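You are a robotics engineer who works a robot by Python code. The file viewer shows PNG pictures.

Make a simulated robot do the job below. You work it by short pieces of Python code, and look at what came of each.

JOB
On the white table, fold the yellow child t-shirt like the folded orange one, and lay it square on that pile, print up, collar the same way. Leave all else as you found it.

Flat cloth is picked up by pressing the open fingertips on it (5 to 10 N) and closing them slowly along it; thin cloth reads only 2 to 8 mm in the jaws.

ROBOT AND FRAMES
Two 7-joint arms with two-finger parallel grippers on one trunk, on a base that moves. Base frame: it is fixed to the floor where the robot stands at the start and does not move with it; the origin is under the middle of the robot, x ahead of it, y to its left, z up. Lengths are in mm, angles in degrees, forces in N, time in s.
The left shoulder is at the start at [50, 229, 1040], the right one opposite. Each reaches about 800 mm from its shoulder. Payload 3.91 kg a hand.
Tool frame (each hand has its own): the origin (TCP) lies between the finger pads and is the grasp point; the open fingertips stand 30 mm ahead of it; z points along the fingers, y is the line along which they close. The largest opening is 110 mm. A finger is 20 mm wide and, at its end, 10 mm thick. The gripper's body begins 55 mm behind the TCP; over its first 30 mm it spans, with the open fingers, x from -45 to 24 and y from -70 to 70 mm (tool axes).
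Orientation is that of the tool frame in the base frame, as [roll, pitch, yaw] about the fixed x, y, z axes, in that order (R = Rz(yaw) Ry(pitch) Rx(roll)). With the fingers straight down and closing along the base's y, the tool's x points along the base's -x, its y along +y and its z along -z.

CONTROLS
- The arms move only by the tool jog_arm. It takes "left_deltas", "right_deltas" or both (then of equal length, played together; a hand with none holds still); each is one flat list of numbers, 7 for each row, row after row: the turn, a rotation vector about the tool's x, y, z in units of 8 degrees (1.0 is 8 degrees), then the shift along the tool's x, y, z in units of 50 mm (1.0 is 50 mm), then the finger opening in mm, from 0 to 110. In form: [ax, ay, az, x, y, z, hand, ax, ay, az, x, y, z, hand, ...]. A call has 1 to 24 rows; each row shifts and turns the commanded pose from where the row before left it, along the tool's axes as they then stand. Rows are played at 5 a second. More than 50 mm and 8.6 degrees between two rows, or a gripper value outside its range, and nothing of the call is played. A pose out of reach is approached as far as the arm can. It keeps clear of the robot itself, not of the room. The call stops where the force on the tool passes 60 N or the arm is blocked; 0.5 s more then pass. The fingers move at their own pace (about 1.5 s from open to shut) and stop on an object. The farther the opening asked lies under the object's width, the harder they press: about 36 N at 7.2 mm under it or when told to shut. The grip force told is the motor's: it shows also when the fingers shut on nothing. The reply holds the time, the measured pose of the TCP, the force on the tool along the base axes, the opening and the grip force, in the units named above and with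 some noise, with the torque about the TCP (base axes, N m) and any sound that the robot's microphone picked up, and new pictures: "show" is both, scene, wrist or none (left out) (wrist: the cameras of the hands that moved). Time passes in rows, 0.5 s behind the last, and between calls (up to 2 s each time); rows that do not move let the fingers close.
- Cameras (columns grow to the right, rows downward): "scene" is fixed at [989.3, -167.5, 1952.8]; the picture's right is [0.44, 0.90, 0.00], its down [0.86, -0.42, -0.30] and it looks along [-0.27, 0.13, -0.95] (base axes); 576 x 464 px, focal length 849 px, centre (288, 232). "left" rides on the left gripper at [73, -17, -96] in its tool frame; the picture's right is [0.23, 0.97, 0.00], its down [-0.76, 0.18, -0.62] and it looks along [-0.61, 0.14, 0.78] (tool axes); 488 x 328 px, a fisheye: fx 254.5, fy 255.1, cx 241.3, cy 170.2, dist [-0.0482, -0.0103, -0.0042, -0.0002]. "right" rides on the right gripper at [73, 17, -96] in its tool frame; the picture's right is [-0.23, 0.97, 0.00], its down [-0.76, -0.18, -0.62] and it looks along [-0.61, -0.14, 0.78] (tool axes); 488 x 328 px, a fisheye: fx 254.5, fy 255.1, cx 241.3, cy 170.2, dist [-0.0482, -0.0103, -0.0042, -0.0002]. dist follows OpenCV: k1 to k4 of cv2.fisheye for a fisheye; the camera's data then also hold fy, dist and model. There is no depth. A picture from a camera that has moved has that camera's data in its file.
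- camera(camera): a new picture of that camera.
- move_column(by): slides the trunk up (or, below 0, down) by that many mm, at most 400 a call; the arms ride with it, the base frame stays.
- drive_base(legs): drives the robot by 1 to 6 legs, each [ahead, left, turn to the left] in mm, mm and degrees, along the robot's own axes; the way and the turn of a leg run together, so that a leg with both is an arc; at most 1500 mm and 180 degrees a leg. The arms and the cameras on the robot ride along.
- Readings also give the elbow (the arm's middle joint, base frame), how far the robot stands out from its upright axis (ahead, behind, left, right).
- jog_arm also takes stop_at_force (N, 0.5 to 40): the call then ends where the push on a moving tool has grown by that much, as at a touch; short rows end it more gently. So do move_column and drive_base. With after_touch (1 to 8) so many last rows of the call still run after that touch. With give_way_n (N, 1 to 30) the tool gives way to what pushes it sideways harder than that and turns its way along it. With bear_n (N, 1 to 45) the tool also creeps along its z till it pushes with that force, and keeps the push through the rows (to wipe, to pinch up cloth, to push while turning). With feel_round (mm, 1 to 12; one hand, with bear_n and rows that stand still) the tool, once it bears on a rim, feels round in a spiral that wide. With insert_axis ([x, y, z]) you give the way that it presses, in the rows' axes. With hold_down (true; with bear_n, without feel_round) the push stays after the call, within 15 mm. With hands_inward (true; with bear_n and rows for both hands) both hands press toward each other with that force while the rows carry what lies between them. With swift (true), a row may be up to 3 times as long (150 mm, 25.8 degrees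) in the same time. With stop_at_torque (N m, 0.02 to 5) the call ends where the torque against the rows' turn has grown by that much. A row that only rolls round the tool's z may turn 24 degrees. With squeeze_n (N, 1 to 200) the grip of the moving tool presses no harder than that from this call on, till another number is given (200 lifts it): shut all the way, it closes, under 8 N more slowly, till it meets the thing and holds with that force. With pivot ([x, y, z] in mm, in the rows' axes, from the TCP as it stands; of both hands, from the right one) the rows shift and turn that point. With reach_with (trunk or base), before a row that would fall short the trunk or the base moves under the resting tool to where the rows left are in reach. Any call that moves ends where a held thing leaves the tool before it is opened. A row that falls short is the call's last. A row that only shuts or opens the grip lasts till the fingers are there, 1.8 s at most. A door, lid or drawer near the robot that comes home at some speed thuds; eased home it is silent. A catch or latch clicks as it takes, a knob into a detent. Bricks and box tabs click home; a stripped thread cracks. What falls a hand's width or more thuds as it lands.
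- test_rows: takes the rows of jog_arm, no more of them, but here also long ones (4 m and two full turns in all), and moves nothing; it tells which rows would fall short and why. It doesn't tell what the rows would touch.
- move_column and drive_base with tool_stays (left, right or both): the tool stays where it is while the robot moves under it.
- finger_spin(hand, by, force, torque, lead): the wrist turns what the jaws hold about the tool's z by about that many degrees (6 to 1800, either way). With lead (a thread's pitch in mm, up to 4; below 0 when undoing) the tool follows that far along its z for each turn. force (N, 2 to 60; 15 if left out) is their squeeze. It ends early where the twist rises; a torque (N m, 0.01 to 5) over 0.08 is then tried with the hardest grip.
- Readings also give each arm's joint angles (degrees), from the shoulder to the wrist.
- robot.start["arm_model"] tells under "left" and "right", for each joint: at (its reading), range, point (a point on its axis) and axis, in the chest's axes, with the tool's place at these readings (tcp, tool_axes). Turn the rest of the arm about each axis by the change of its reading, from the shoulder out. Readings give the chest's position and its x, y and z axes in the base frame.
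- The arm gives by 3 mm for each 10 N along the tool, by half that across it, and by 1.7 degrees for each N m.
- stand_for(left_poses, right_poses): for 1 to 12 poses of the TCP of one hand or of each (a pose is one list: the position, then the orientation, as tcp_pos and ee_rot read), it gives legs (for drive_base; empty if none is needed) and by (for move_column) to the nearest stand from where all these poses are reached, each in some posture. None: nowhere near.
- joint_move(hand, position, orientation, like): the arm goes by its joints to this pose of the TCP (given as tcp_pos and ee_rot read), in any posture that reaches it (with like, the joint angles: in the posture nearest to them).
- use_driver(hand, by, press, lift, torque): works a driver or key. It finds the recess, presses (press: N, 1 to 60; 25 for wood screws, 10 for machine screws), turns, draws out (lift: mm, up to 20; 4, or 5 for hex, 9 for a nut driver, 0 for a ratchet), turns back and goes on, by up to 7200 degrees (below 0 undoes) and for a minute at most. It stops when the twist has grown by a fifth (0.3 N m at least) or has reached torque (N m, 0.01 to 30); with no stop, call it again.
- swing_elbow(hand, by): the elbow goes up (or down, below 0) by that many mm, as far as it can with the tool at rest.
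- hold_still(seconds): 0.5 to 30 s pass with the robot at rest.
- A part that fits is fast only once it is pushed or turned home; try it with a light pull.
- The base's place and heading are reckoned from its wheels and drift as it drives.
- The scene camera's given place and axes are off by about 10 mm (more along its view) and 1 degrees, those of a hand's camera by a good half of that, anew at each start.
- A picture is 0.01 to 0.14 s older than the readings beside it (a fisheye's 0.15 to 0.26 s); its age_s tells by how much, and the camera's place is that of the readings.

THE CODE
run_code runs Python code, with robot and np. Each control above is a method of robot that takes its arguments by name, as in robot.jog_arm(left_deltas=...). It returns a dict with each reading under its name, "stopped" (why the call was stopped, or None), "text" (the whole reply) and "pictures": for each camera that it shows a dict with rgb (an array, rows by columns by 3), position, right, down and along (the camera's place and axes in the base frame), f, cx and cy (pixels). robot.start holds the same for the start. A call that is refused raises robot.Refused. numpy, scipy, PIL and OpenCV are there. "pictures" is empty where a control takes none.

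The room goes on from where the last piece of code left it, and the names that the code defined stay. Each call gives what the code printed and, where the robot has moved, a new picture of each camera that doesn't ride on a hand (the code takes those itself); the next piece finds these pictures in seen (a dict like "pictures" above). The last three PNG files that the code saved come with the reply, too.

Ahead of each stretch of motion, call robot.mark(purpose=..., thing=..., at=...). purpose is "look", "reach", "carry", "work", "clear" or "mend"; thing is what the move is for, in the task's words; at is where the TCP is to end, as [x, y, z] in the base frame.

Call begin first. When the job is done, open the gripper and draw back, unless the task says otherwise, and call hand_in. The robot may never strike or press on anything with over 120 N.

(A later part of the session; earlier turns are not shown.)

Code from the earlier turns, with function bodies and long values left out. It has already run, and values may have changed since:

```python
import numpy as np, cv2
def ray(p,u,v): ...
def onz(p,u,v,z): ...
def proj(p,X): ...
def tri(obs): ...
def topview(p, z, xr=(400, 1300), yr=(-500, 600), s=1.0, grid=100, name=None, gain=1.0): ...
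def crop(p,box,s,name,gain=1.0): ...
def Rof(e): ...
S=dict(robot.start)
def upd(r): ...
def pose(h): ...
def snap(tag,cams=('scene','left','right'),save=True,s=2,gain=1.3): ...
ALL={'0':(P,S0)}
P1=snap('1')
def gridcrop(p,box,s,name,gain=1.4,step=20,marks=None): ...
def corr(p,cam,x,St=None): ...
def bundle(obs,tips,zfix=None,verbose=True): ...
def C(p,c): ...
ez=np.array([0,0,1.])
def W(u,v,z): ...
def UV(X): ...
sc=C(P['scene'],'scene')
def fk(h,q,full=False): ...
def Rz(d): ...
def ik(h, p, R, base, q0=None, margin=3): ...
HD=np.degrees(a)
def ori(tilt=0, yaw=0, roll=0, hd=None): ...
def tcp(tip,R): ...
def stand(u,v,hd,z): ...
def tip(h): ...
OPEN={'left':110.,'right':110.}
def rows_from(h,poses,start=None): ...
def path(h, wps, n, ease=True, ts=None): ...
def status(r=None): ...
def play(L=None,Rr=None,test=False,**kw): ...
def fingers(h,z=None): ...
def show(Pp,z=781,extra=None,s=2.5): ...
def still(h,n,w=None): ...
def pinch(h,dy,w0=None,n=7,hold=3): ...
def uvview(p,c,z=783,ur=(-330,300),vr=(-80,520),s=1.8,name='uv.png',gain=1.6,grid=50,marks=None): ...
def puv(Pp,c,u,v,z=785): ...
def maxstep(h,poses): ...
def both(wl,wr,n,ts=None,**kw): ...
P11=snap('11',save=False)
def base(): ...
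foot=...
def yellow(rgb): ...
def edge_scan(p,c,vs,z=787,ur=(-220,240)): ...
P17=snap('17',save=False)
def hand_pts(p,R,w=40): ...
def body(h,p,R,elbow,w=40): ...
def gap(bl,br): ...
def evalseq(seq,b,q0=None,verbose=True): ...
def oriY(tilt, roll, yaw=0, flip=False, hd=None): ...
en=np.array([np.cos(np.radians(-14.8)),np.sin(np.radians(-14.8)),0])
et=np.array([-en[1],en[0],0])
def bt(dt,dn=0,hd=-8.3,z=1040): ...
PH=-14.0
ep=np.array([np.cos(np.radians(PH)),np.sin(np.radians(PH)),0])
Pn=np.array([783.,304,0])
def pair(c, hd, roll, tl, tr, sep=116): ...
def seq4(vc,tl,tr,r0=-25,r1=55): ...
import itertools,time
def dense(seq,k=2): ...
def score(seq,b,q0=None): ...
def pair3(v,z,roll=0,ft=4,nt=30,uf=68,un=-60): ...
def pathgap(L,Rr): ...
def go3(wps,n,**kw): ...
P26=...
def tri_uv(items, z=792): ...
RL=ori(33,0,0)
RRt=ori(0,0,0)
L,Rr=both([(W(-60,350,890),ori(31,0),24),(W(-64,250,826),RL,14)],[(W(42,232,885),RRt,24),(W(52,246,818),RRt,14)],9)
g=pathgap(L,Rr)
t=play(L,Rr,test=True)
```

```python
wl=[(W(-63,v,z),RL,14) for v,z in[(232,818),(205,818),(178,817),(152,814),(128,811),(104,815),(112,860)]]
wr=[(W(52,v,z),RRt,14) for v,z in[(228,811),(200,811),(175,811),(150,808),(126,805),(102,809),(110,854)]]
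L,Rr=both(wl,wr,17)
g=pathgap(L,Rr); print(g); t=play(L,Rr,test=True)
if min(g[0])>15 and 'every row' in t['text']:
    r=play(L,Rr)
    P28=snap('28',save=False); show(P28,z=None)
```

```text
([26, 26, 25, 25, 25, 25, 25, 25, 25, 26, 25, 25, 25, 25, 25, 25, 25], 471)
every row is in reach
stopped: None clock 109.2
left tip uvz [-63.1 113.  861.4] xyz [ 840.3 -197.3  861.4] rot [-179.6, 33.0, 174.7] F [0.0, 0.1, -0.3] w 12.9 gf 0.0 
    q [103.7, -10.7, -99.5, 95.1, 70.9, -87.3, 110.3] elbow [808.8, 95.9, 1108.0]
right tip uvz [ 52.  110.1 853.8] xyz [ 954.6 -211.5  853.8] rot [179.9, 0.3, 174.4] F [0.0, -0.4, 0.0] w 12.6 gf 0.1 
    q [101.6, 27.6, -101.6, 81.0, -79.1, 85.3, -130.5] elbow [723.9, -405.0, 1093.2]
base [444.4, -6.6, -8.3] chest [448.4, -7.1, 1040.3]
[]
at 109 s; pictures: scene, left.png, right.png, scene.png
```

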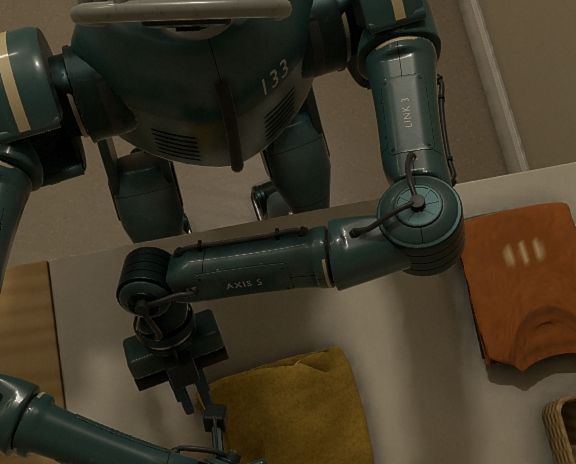

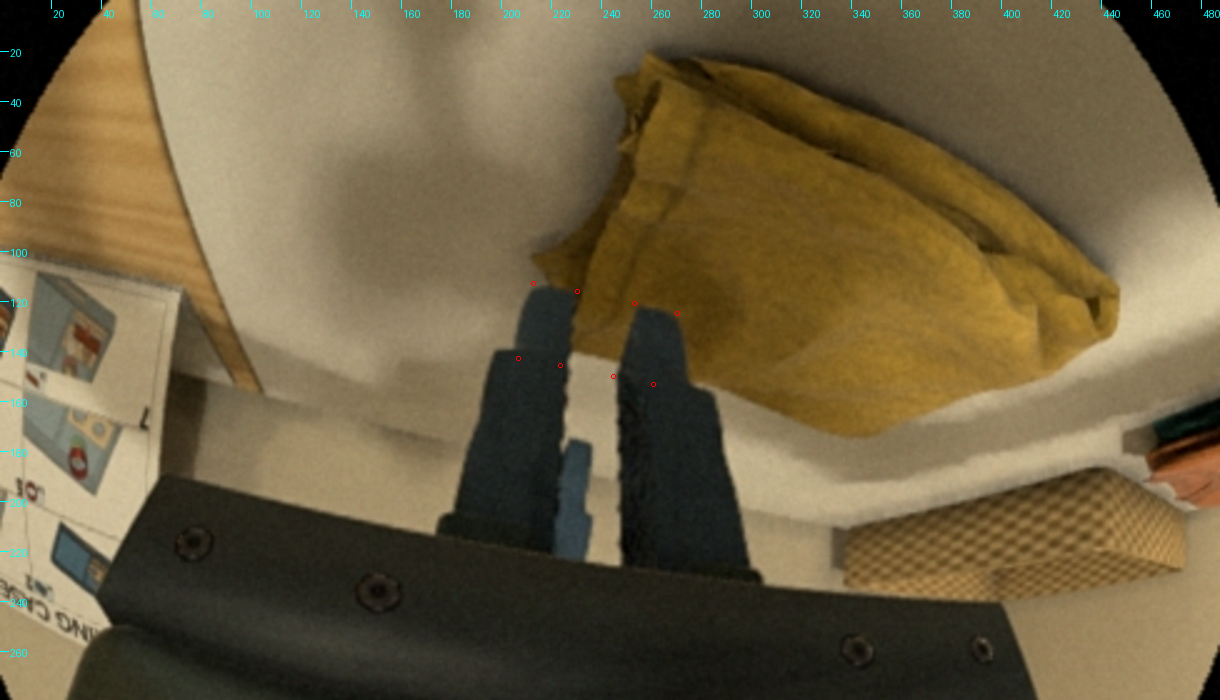

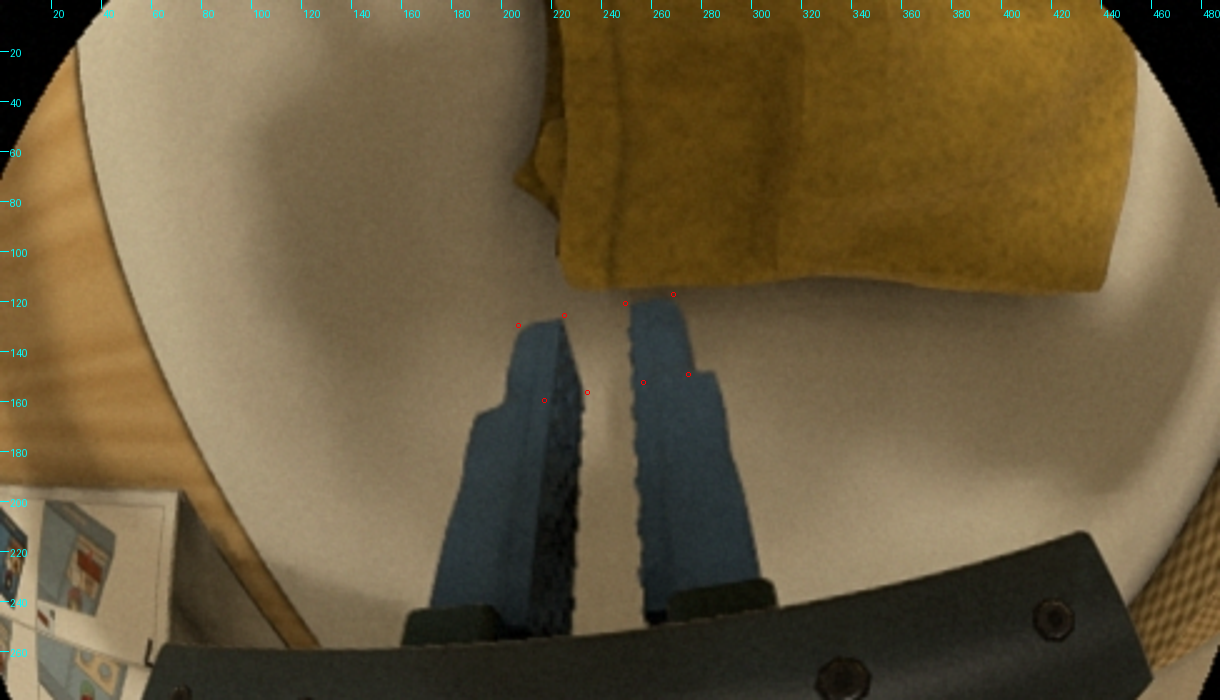

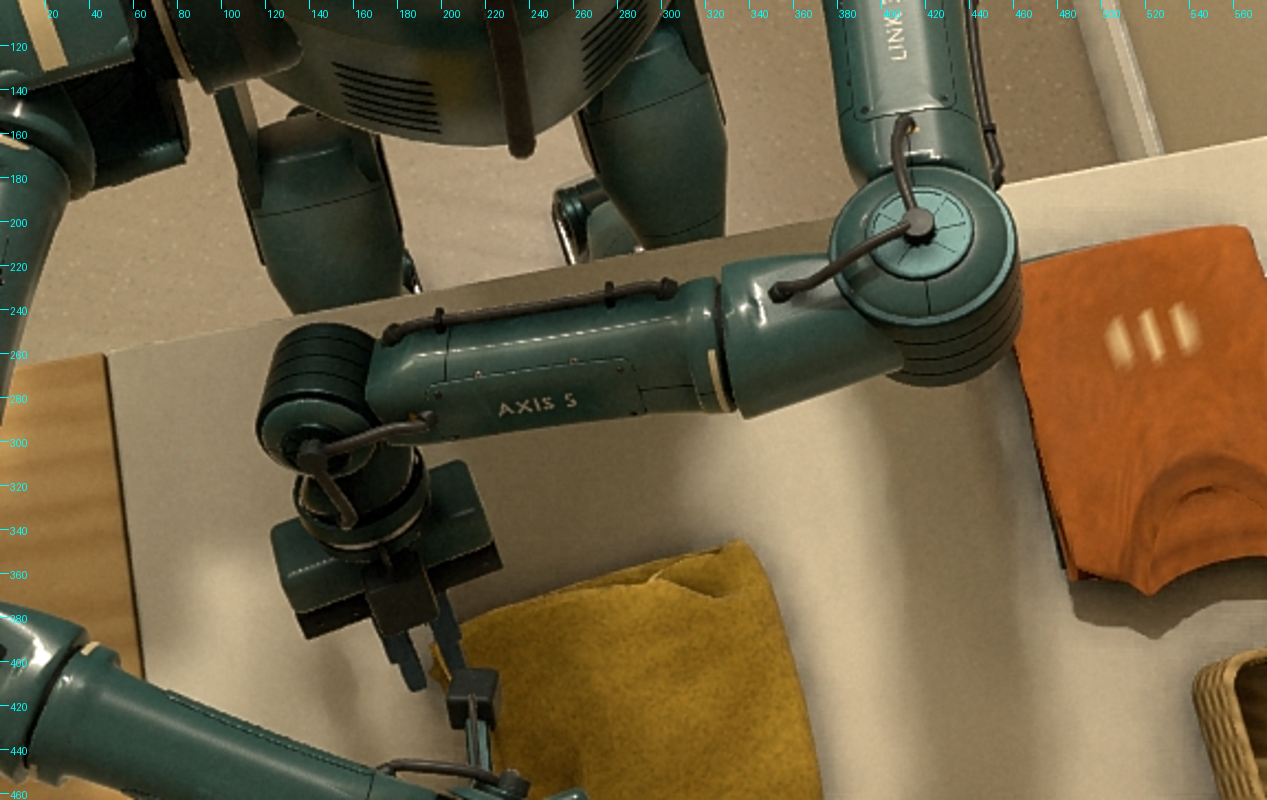

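```python
uvview(P28['scene'],'scene',z=795,ur=(-130,130),vr=(60,380),s=3.4,name='scene.png',gain=1.8,grid=20)
uvview(P28['right'],'right',z=797,ur=(-130,130),vr=(60,380),s=3.4,name='right.png',gain=1.5,grid=20)
uvview(P28['left'],'left',z=790,ur=(-130,130),vr=(60,380),s=3.4,name='left.png',gain=1.4,grid=20)
# wall: foot of the wall on the table top, from the left camera
for tag,pts in [('26',[(440,170),(415,202),(487,110)]),('17',[(422,202),(455,163)]),('1',[(437,203),(486,130)])]:
    Pp=ALL[tag][0]
    print(tag,[round(float(onz(C(Pp['left'],'left'),u,v,781)@et)) for u,v in pts])
print('skirting t',[round(float(onz(sc,u,v,0)@et)) for u,v in[(459,0),(507,170)]],'wall t',[round(float(onz(sc,u,v,80)@et)) for u,v in[(478,0),(528,170)]],'robot t,n',np.array(S['chest position'])@et,np.array(S['chest position'])@en)
print('table edge n',[round(float(onz(sc,u,v,781)@en)) for u,v in[(49,260),(575,163)]], 'pile near n,t',Pn@en,Pn@et)
```

```text
26 [755, 779, 755]
17 [774, 780]
1 [785, 786]
skirting t [805, 799] wall t [823, 819] robot t,n 107.67743179931682 435.3372723315837
table edge n [611, 615] pile near n,t 679.3672028648114 493.9283385994797
at 109 s; pictures: scene.png, right.png, left.png
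```

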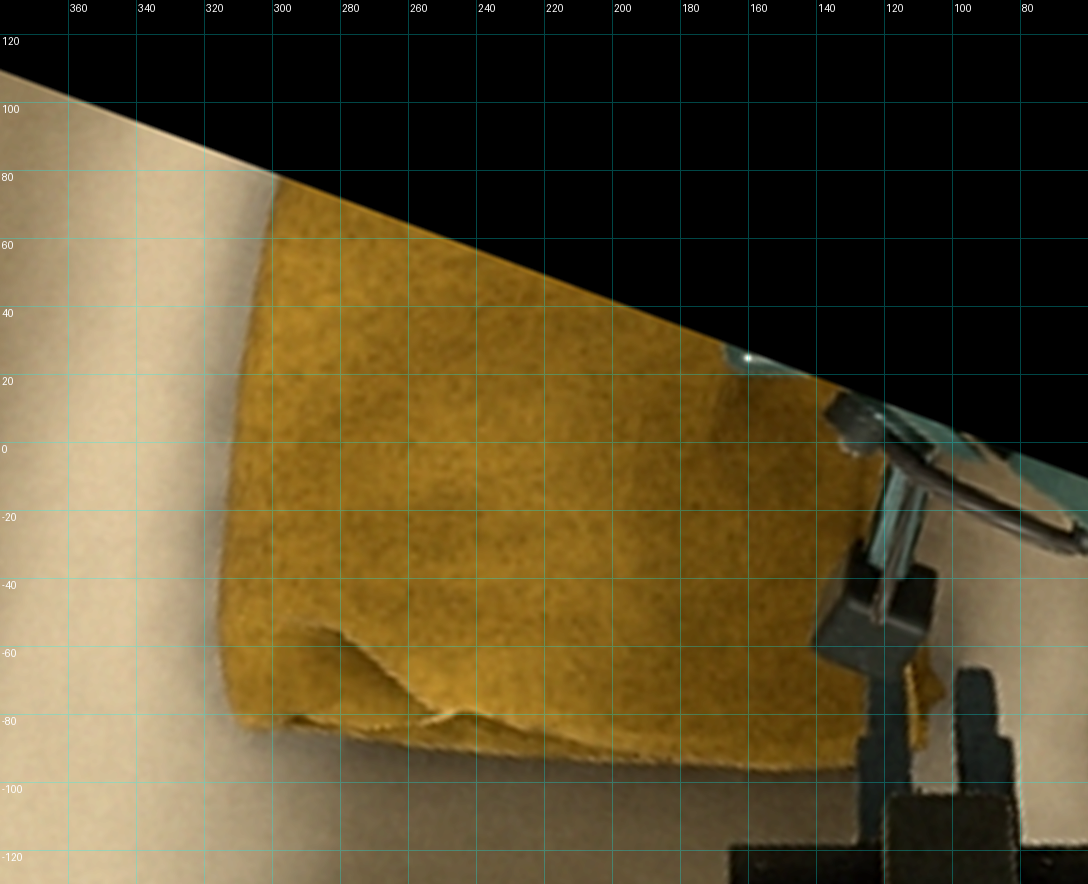

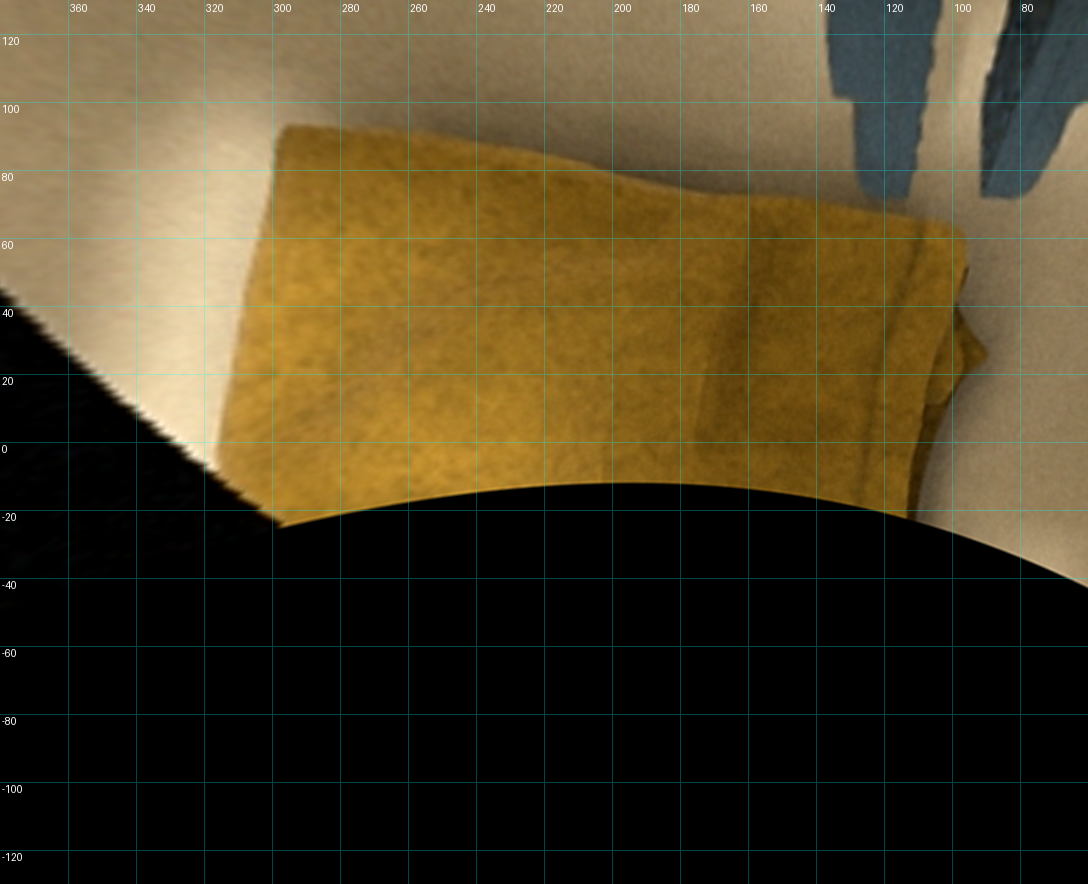

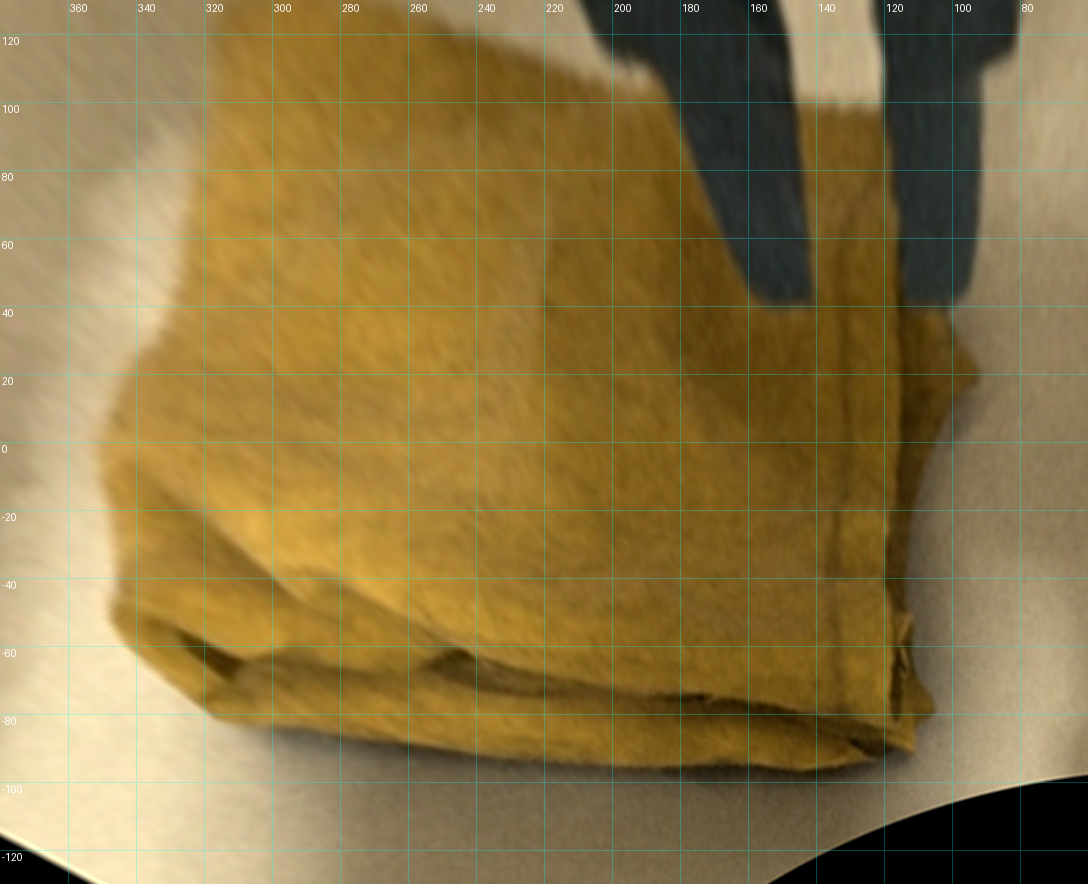

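```python
KH=HD-5.5   # heading of the fold edge
SEP=124
def pair(c,hd,roll,tl,tr,sep=SEP):
    e=Rz(hd)@np.array([1.,0,0])
    return dict(left=(c-e*sep/2,ori(tl,0,roll,hd)),right=(c+e*sep/2,ori(tr,0,roll,hd)))
def seq4(tl,tr,r0=-15,r1=45):
    return [pair(W(2,290,795),KH,r0,tl,tr),pair(W(0,275,900),KH,r0/2,tl,tr),pair(W(0,280,1010),KH,0,tl,tr),
      pair(W(5,380,1055),KH-30,3,tl,tr),pair(W(25,490,1055),KH-62,6,tl,tr),pair(Pn+ep*232+ez*1045,PH-90,10,tl,tr),pair(Pn+ep*230+ez*995,PH-90,12,tl,tr),pair(Pn+ep*130+ez*930,PH-90,32,tl,tr),pair(Pn+ep*28+ez*835,PH-90,r1,tl,tr)]
res=[]
for (tl,tr) in[(28,-2),(20,-10)]:
  sq=seq4(tl,tr)
  for dt,dn,hd,z in itertools.product((0,30,60,90),(-15,-55),(0,8,16,24),(1100,1180,1250)):
    e,g,tm,cm=score(sq,bt(dt,dn,hd,z)); res.append((max(e)*3+max(0,tm-720)+max(0,30-cm)+max(0,20-g),tl,tr,dt,dn,hd,z,e,g,tm,cm))
res.sort(key=lambda x:x[0])
for x in res[:16]: print(x)
```

```text
(0, 28, -2, 30, -15, 16, 1250, [0, 0, 0, 0, 0, 0, 0, 0, 0], 29, 716, 66)
(0, 20, -10, 0, -15, 16, 1250, [0, 0, 0, 0, 0, 0, 0, 0, 0], 31, 704, 68)
(0, 20, -10, 30, -15, 16, 1180, [0, 0, 0, 0, 0, 0, 0, 0, 0], 31, 717, 58)
(0, 20, -10, 30, -15, 16, 1250, [0, 0, 0, 0, 0, 0, 0, 0, 0], 31, 713, 58)
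(3, 28, -2, 30, -15, 16, 1180, [0, 0, 0, 0, 0, 1, 0, 0, 0], 29, 716, 78)
(3, 20, -10, 0, -15, 16, 1180, [0, 0, 0, 0, 0, 1, 0, 0, 0], 31, 704, 80)
(6, 20, -10, 30, -15, 16, 1100, [0, 0, 0, 0, 0, 2, 0, 0, 0], 31, 719, 58)
(7, 20, -10, 30, -55, 8, 1180, [0, 0, 0, 0, 0, 0, 0, 0, 0], 31, 727, 78)
(9, 20, -10, 60, -15, 24, 1250, [0, 0, 3, 0, 0, 2, 0, 0, 0], 31, 710, 37)
(11, 20, -10, 30, -15, 8, 1180, [0, 0, 0, 0, 0, 0, 0, 0, 0], 31, 731, 51)
(12, 20, -10, 30, -15, 8, 1100, [0, 0, 0, 0, 0, 0, 0, 0, 0], 31, 732, 54)
(14, 28, -2, 30, -55, 8, 1180, [0, 0, 0, 0, 0, 3, 0, 0, 1], 29, 725, 72)
(17, 20, -10, 60, -15, 24, 1180, [0, 0, 3, 0, 0, 5, 0, 0, 0], 31, 722, 37)
(18, 20, -10, 30, -55, 8, 1100, [0, 0, 0, 0, 0, 4, 0, 0, 0], 31, 726, 78)
(20, 28, -2, 60, -15, 16, 1250, [0, 0, 0, 0, 0, 0, 0, 0, 0], 29, 740, 57)
(22, 20, -10, 60, -15, 16, 1250, [0, 0, 0, 0, 0, 0, 0, 0, 0], 31, 742, 34)
at 109 s; pictures: none, as the robot has not moved
```

```python
for b in[(35,-40,14,1190),(35,-30,14,1190),(40,-30,16,1190)]:
    print(b,score(dense(seq4(24,-6)),bt(*b)))
robot.mark(purpose='reach',thing='fold edge of the folded yellow t-shirt',at=[964.,45.,884.])
r=upd(robot.drive_base(legs=[[-20,45,22.5]])); status(r)
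if r['stopped'] is None:
    r=upd(robot.move_column(by=145,tool_stays='both')); status(r)
P29=snap('29',save=False); show(P29,z=None)
```

```text
(35, -40, 14, 1190) ([0, 0, 0, 0, 0, 0, 0, 0, 0, 0, 4, 0, 0, 0, 0, 0, 0], 25, 725, 79)
(35, -30, 14, 1190) ([0, 0, 0, 0, 0, 0, 0, 0, 0, 0, 0, 0, 0, 0, 0, 0, 0], 25, 726, 73)
(40, -30, 16, 1190) ([0, 0, 0, 0, 0, 0, 0, 0, 0, 0, 1, 0, 0, 0, 0, 0, 0], 25, 727, 70)
stopped: None clock 110.8
left tip uvz [-62.2 326.2 860.7] xyz [862.   14.8 860.7] rot [-179.7, 33.0, -162.4] F [0.3, -0.2, -0.1] w 12.9 gf 0.1 
    q [103.7, -10.8, -99.5, 95.0, 70.9, -87.3, 110.3] elbow [719.1, 273.0, 1107.9]
right tip uvz [ 45.1 368.9 853.8] xyz [972.9  46.8 853.8] rot [179.9, 0.3, -162.7] F [0.1, -0.1, 0.2] w 12.6 gf 0.1 
    q [101.6, 27.6, -101.6, 80.9, -79.1, 85.3, -130.6] elbow [836.0, -221.0, 1093.0]
base [424.3, 36.6, 14.7] chest [426.8, 37.7, 1040.2]
stopped: None clock 113.6
left tip uvz [-62.3 326.7 860.3] xyz [861.9  15.2 860.3] rot [-179.7, 33.0, -162.2] F [0.1, -0.2, 0.0] w 12.9 gf 0.1 
    q [89.5, -15.4, -115.2, 89.0, 57.7, -77.8, 117.9] elbow [725.9, 251.0, 1171.9]
right tip uvz [ 44.4 369.6 853.4] xyz [972.3  47.5 853.4] rot [179.8, 0.2, -162.7] F [0.0, -0.1, 0.0] w 12.6 gf 0.1 
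    q [88.2, 25.3, -107.8, 77.4, -87.5, 71.2, -130.4] elbow [842.0, -208.1, 1167.9]
base [424.2, 36.8, 14.7] chest [426.3, 38.1, 1183.1]
at 114 s; pictures: scene, left.png, right.png, scene.png
```

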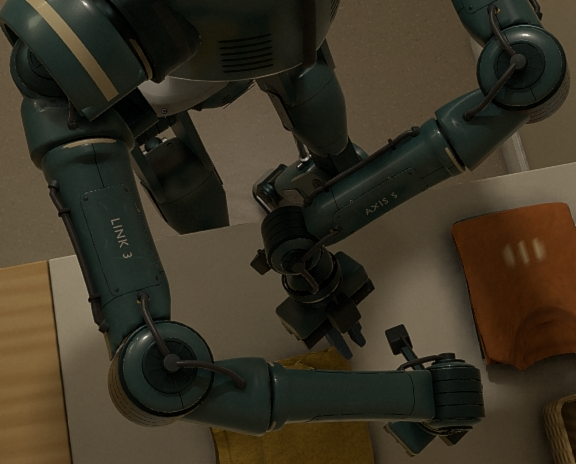

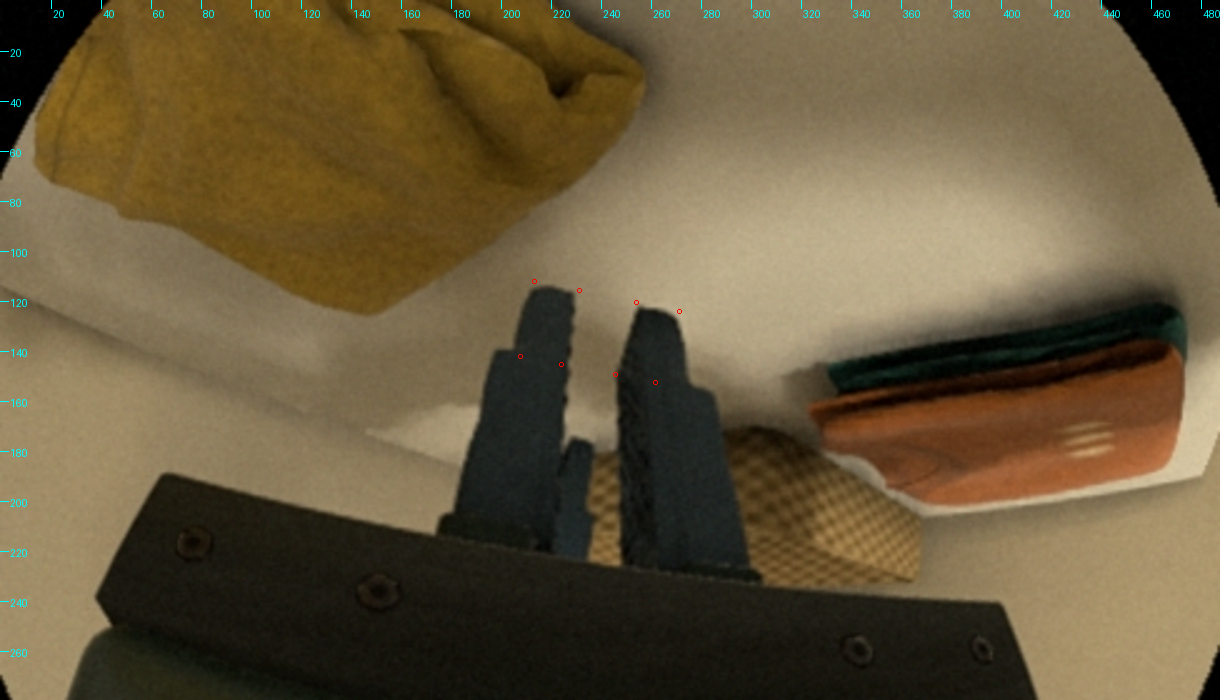

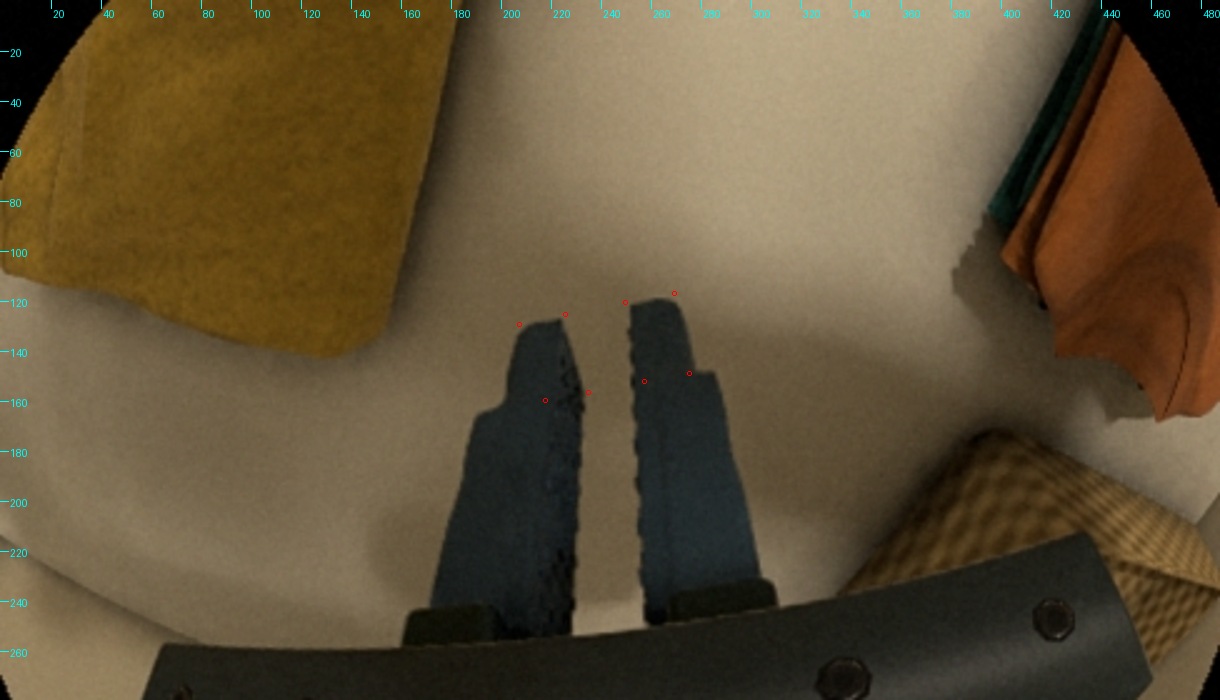

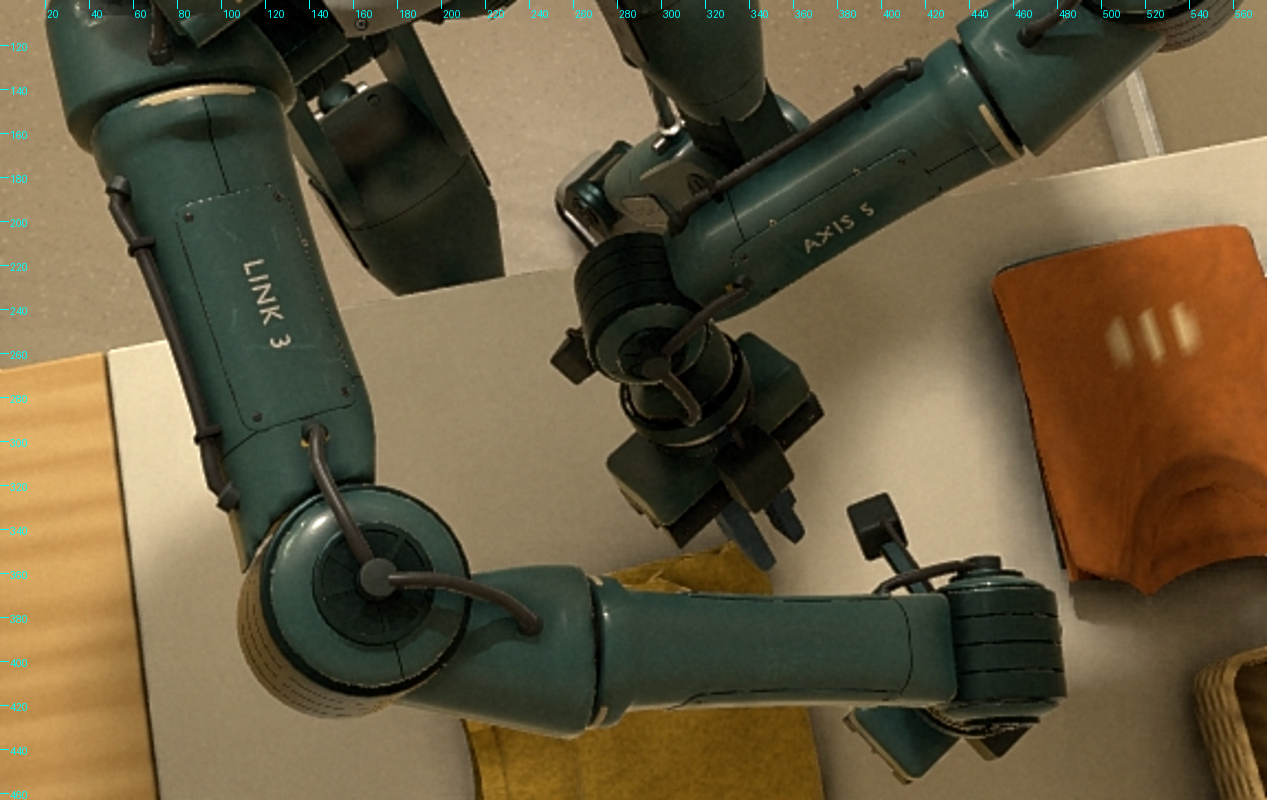

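```python
rc=C(P29['right'],'right'); lc2=C(P29['left'],'left'); s29=C(P29['scene'],'scene')
print('neckR via right',onz(rc,421.5,142,809).round(1),'scene',onz(s29,522.7,370.3,809).round(1))
print(tri([(rc,421.5,142),(s29,522.7,370.3)]))
print('neckL',tri([(rc,464,168),(C(P11['left'],'left'),408,169)]), tri([(C(P1['left'],'left'),399.5,167.2),(C(P11['left'],'left'),408,169),(C(P17['left'],'left'),378,153)]))
print('neckR old',tri([(C(P1['left'],'left'),353.5,148.5),(C(P11['left'],'left'),349,140),(C(P17['left'],'left'),316,126),(s29,522.7,370.3)]))
print('fingertips in scene (should be ~(349,357) and (361,345))',proj(s29,fingers('left')).round(1).tolist())
uvview(P29['right'],'right',z=797,ur=(-130,130),vr=(160,420),s=3.4,name='right.png',gain=1.7,grid=20)
uvview(P29['left'],'left',z=795,ur=(-130,130),vr=(160,420),s=3.4,name='left.png',gain=1.6,grid=20)
```

```text
neckR via right [982.8 213.1 809. ] scene [980.7 205.8 809. ]
(array([979.77033356, 203.99071758, 816.69435331]), [1.2, 1.2])
neckL (array([996.83667749, 289.75640967, 824.07073244]), [2.1, 2.1]) (array([1007.71489772,  310.74621019,  803.02888151]), [0.5, 0.2, 0.6])
neckR old (array([981.26898387, 205.04923917, 810.23673028]), [0.6, 1.3, 0.6, 0.6])
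fingertips in scene (should be ~(349,357) and (361,345)) [[360.1, 354.4], [350.1, 346.4], [344.6, 351.7], [354.6, 359.8], [367.2, 347.4], [357.1, 339.5], [362.5, 334.2], [372.7, 342.0]]
at 114 s; pictures: right.png, left.png
```

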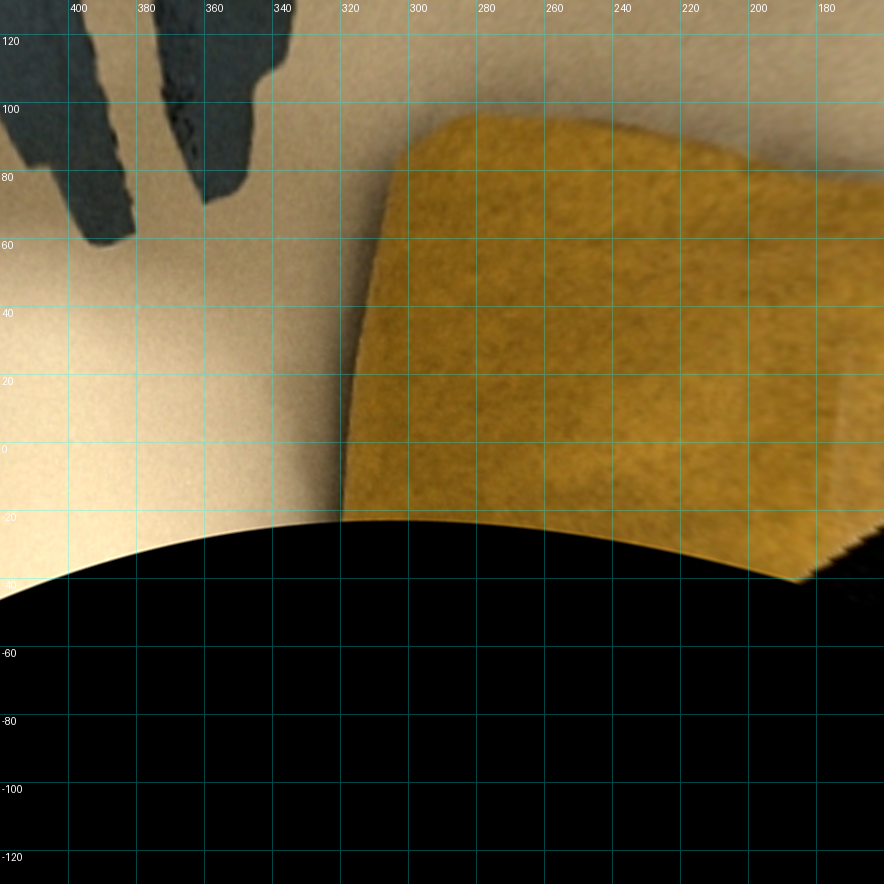

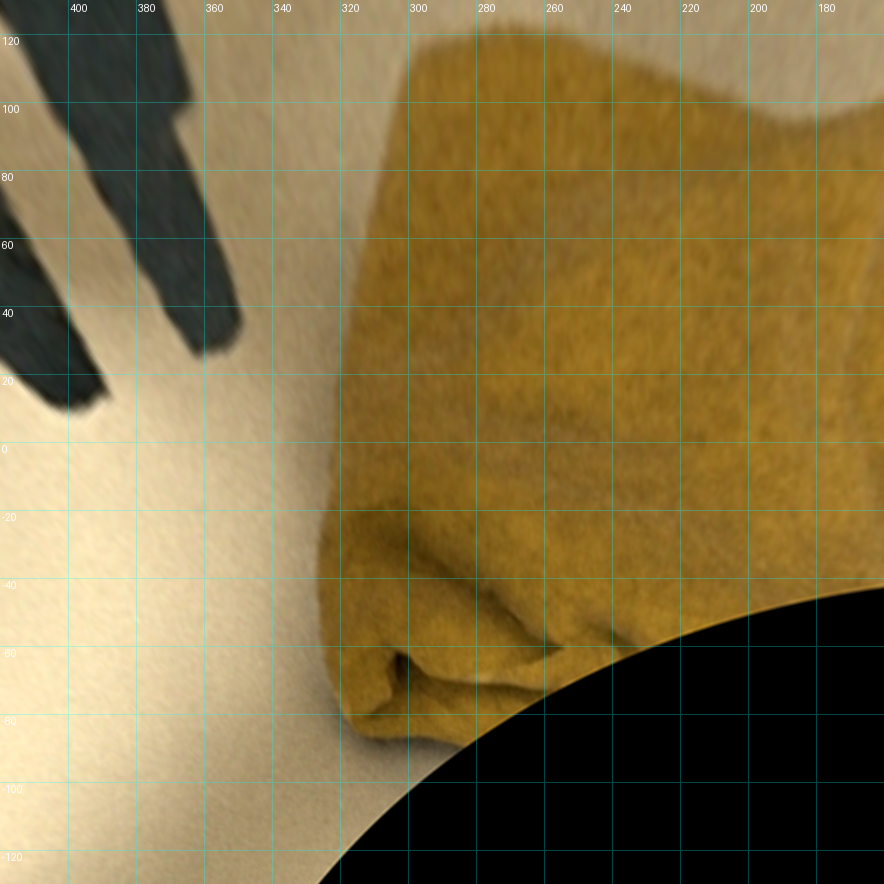

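```python
KH=HD-7
RL=ori(24,0,-15,KH); RRt=ori(-6,0,-15,KH)
gL=(-58,309); gR=(66,293)
L,Rr=both([(W(*gL,830),RL,40)],[(W(*gR,826),RRt,40)],7)
g=pathgap(L,Rr); print(g); t=play(L,Rr,test=True)
if min(g[0])>15 and 'every row' in t['text']:
    r=play(L,Rr)
    P30=snap('30',save=False); show(P30,z=None)
    uvview(P30['right'],'right',z=797,ur=(-30,130),vr=(220,380),s=5,name='right.png',gain=1.7,grid=20,marks=foot('right'))
    uvview(P30['left'],'left',z=795,ur=(-120,40),vr=(220,380),s=5,name='scene.png',gain=1.6,grid=20,marks=foot('left'))
```

```text
([24, 23, 23, 24, 26, 28, 30], 557)
every row is in reach
stopped: None clock 115.5
left tip uvz [-57.8 309.3 830.7] xyz [864.8  -2.5 830.7] rot [-163.5, 23.0, 173.8] F [-0.1, -0.1, 0.2] w 40.7 gf 0.0 
    q [86.0, -0.9, -115.9, 91.3, 61.4, -43.5, 84.0] elbow [720.0, 330.2, 1156.0]
right tip uvz [ 67.3 292.9 826.7] xyz [987.6 -31.  826.7] rot [-164.7, -5.8, 165.6] F [-0.2, 0.2, 0.0] w 40.7 gf 0.2 
    q [84.9, 22.1, -111.7, 61.3, -83.1, 83.4, -112.8] elbow [842.0, -191.0, 1152.8]
base [424.2, 36.8, 14.7] chest [426.6, 38.0, 1186.4]
[]
at 116 s; pictures: scene, left.png, right.png, scene.png
```

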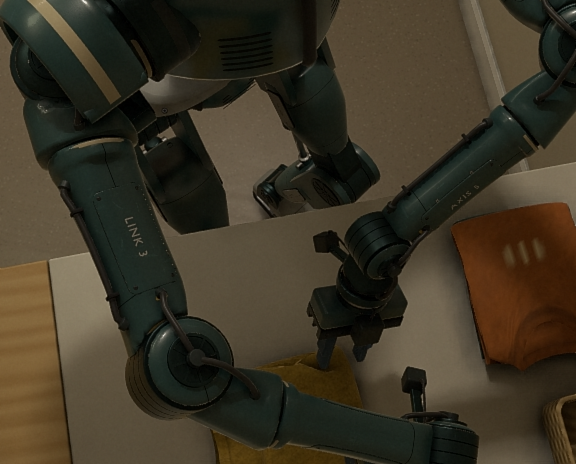

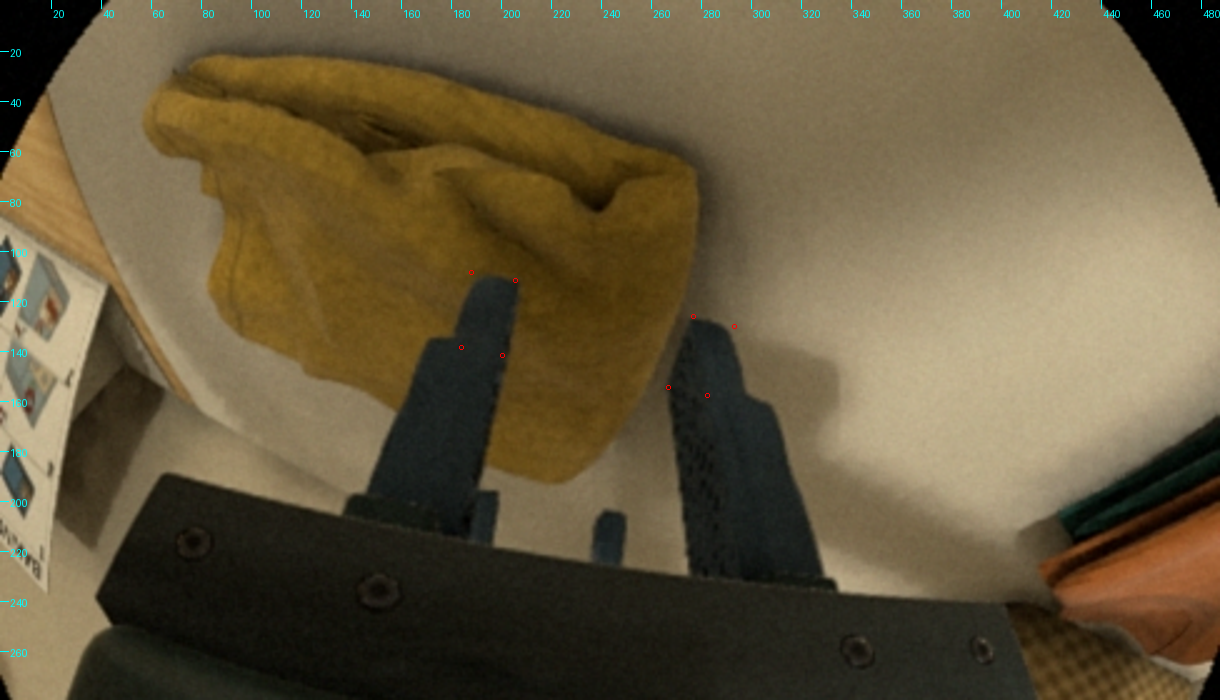

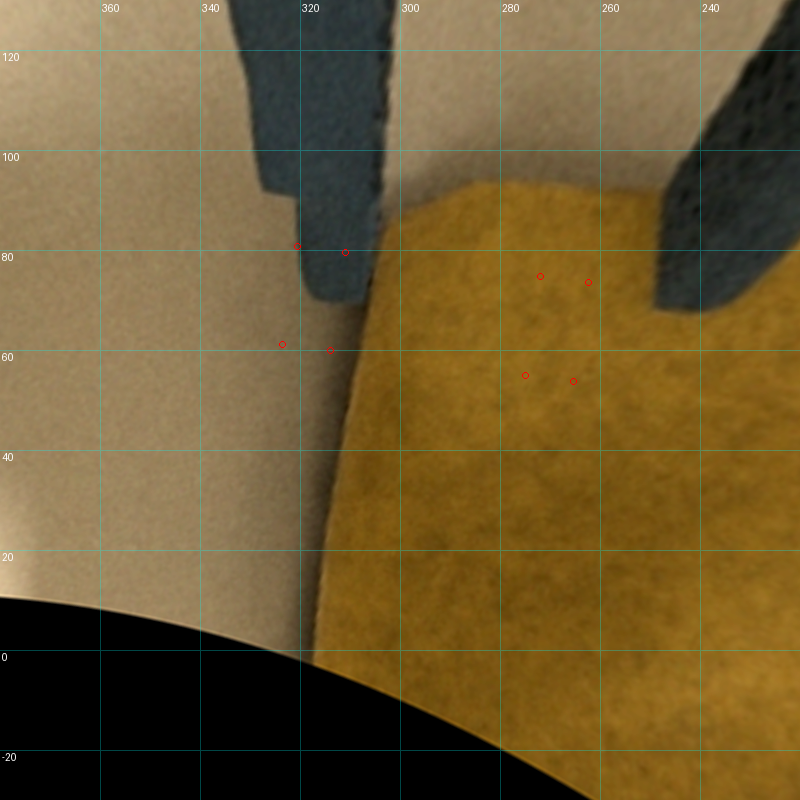

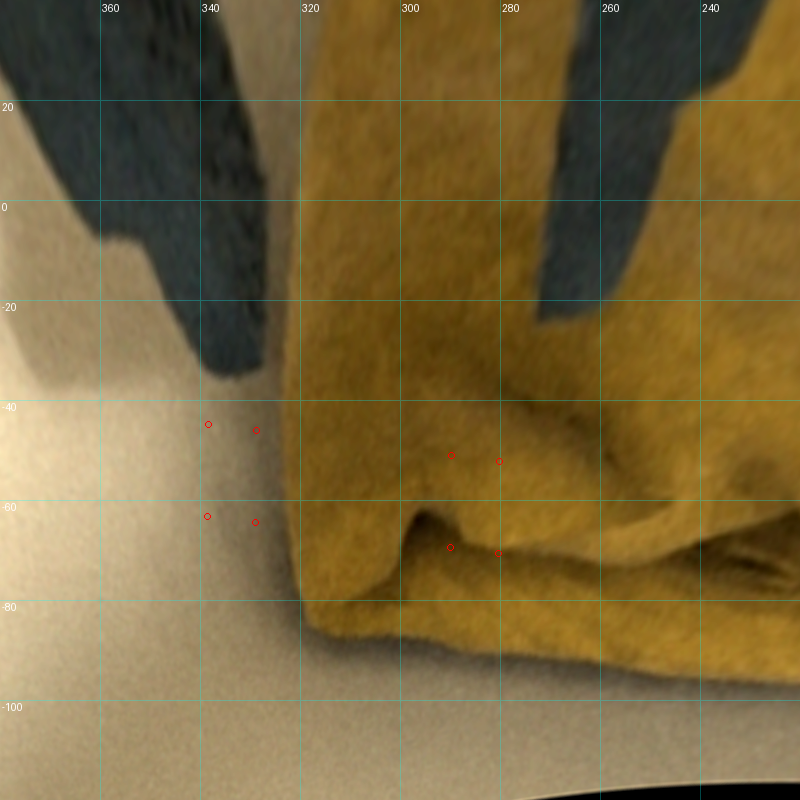

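```python
gL=(-60,308); gR=(66.5,292.5)
L=path('left',[(W(*gL,797),RL,40)],4); Rr=path('right',[(W(*gR,794),RRt,40)],4)
r=play(L,Rr,stop_at_force=12)
r=play(still('left',5),still('right',5),bear_n=6)
P31=snap('31',save=False)
gridcrop(P31['left'],(80,20,400,240),3,'a.png',1.4); gridcrop(P31['right'],(80,20,400,240),3,'b.png',1.6)
```

```text
stopped: None clock 117.5
left tip uvz [-60.6 307.4 797.6] xyz [861.8  -4.2 797.6] rot [-163.5, 23.0, 173.9] F [0.0, -0.2, 0.6] w 40.7 gf 0.0 
    q [82.8, -2.3, -118.7, 88.3, 57.8, -41.2, 85.9] elbow [719.1, 320.8, 1135.9]
right tip uvz [ 66.4 292.4 793.9] xyz [986.7 -31.4 793.9] rot [-165.2, -5.8, 166.2] F [-0.1, 0.0, 0.7] w 40.7 gf 0.0 
    q [81.5, 20.8, -112.2, 58.4, -84.2, 80.3, -114.2] elbow [840.0, -185.0, 1132.9]
base [424.2, 36.8, 14.7] chest [426.6, 38.0, 1184.7]
[]
stopped: None clock 118.9
left tip uvz [-57.4 306.  792.3] xyz [864.8  -5.8 792.3] rot [-163.8, 23.2, 173.8] F [-2.7, 1.5, 6.8] w 40.7 gf 0.1 
    q [81.9, -3.1, -118.9, 86.5, 57.8, -40.9, 85.2] elbow [719.0, 316.9, 1132.1]
right tip uvz [ 65.2 292.  790. ] xyz [985.5 -31.7 790. ] rot [-165.5, -5.6, 166.2] F [-0.2, -0.1, 6.1] w 40.7 gf 0.0 
    q [81.0, 20.9, -112.2, 58.4, -84.5, 79.5, -114.2] elbow [839.1, -186.0, 1131.0]
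base [424.2, 36.8, 14.7] chest [425.4, 38.2, 1184.7]
[]
at 119 s; pictures: scene, a.png, b.png
```

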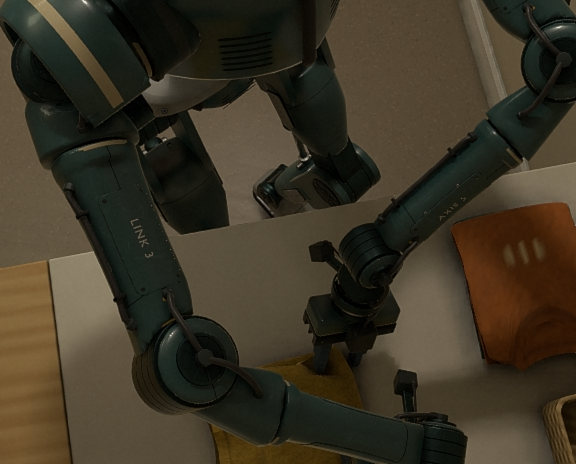

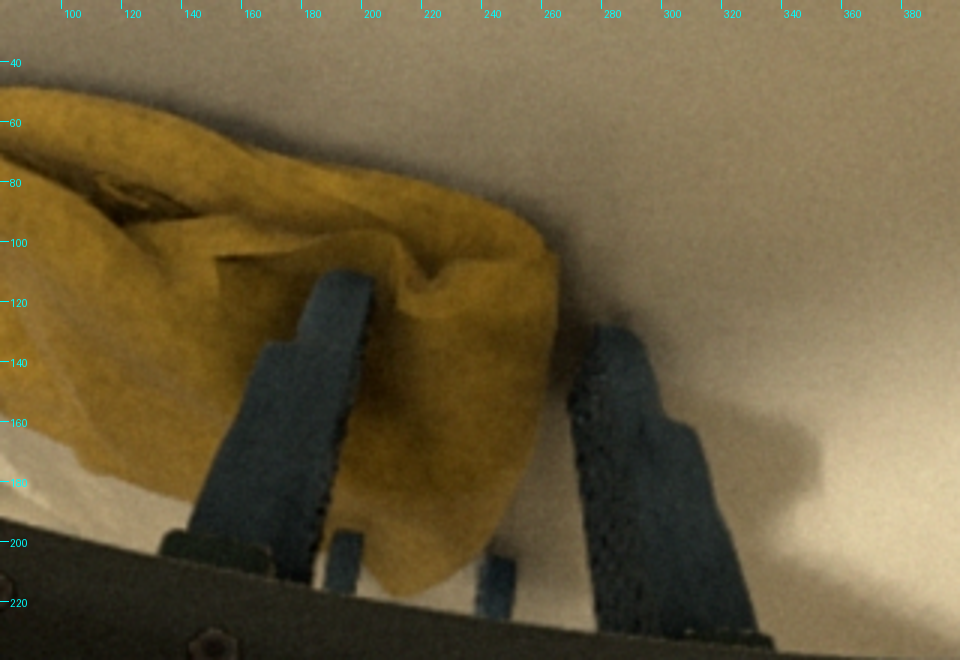

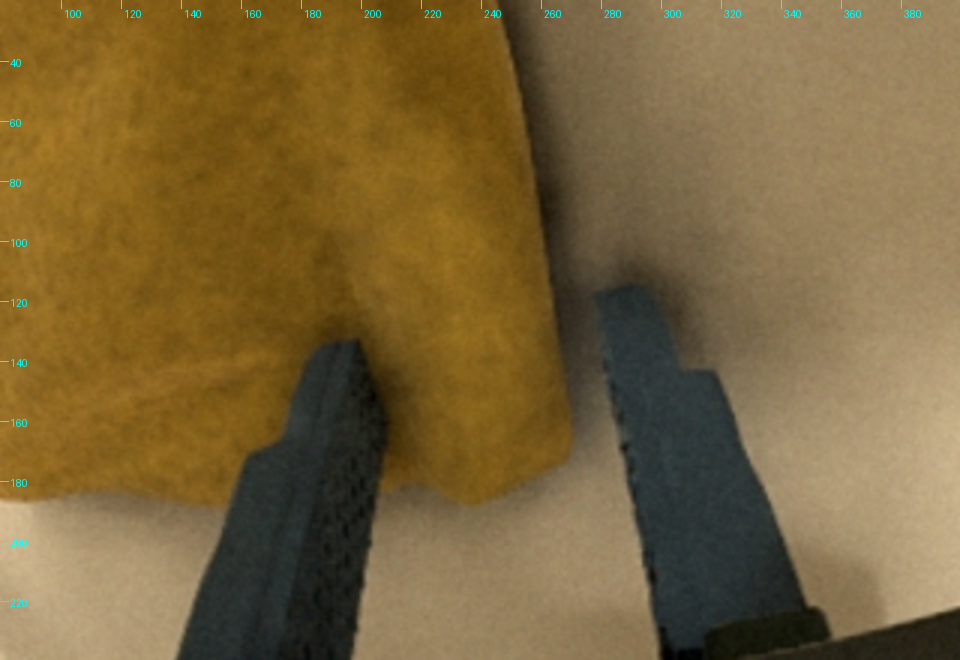

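```python
def clamp(h,dy,dz,n=7,hold=4):
    p,R=pose(h); w0=OPEN[h]; out=[]
    for w in list(np.linspace(w0,13,n+1)[1:])+[0]*hold:
        s=min(1,(w0-w)/(w0-6)); out.append((p+(R[:,1]*dy+R[:,2]*dz)*s,R,w))
    return out
robot.mark(purpose='work',thing='clamp the fold edge of the yellow t-shirt',at=[float(x) for x in pose('left')[0]])
r=play(clamp('left',-7,3.5),clamp('right',-7,3.5))
P32=snap('32',save=False)
gridcrop(P32['left'],(80,20,400,240),3,'a.png',1.4); gridcrop(P32['right'],(80,20,400,240),3,'b.png',1.6)
```

```text
stopped: None clock 122.5
left tip uvz [-56.5 297.3 791.4] xyz [864.8 -14.5 791.4] rot [-163.5, 23.7, 174.2] F [-0.2, 0.8, 6.5] w 7.8 gf 19.7 
    q [81.1, -4.1, -118.4, 85.8, 56.4, -41.3, 86.3] elbow [719.1, 310.9, 1128.0]
right tip uvz [ 63.8 284.3 788.6] xyz [983.3 -39.2 788.6] rot [-165.0, -5.4, 166.3] F [-0.3, 1.9, 6.5] w 8.1 gf 16.4 
    q [81.1, 22.1, -112.6, 60.0, -85.1, 79.4, -113.6] elbow [838.9, -192.2, 1131.9]
base [424.2, 36.8, 14.7] chest [425.6, 38.3, 1184.6]
[]
at 123 s; pictures: scene, a.png, b.png
```

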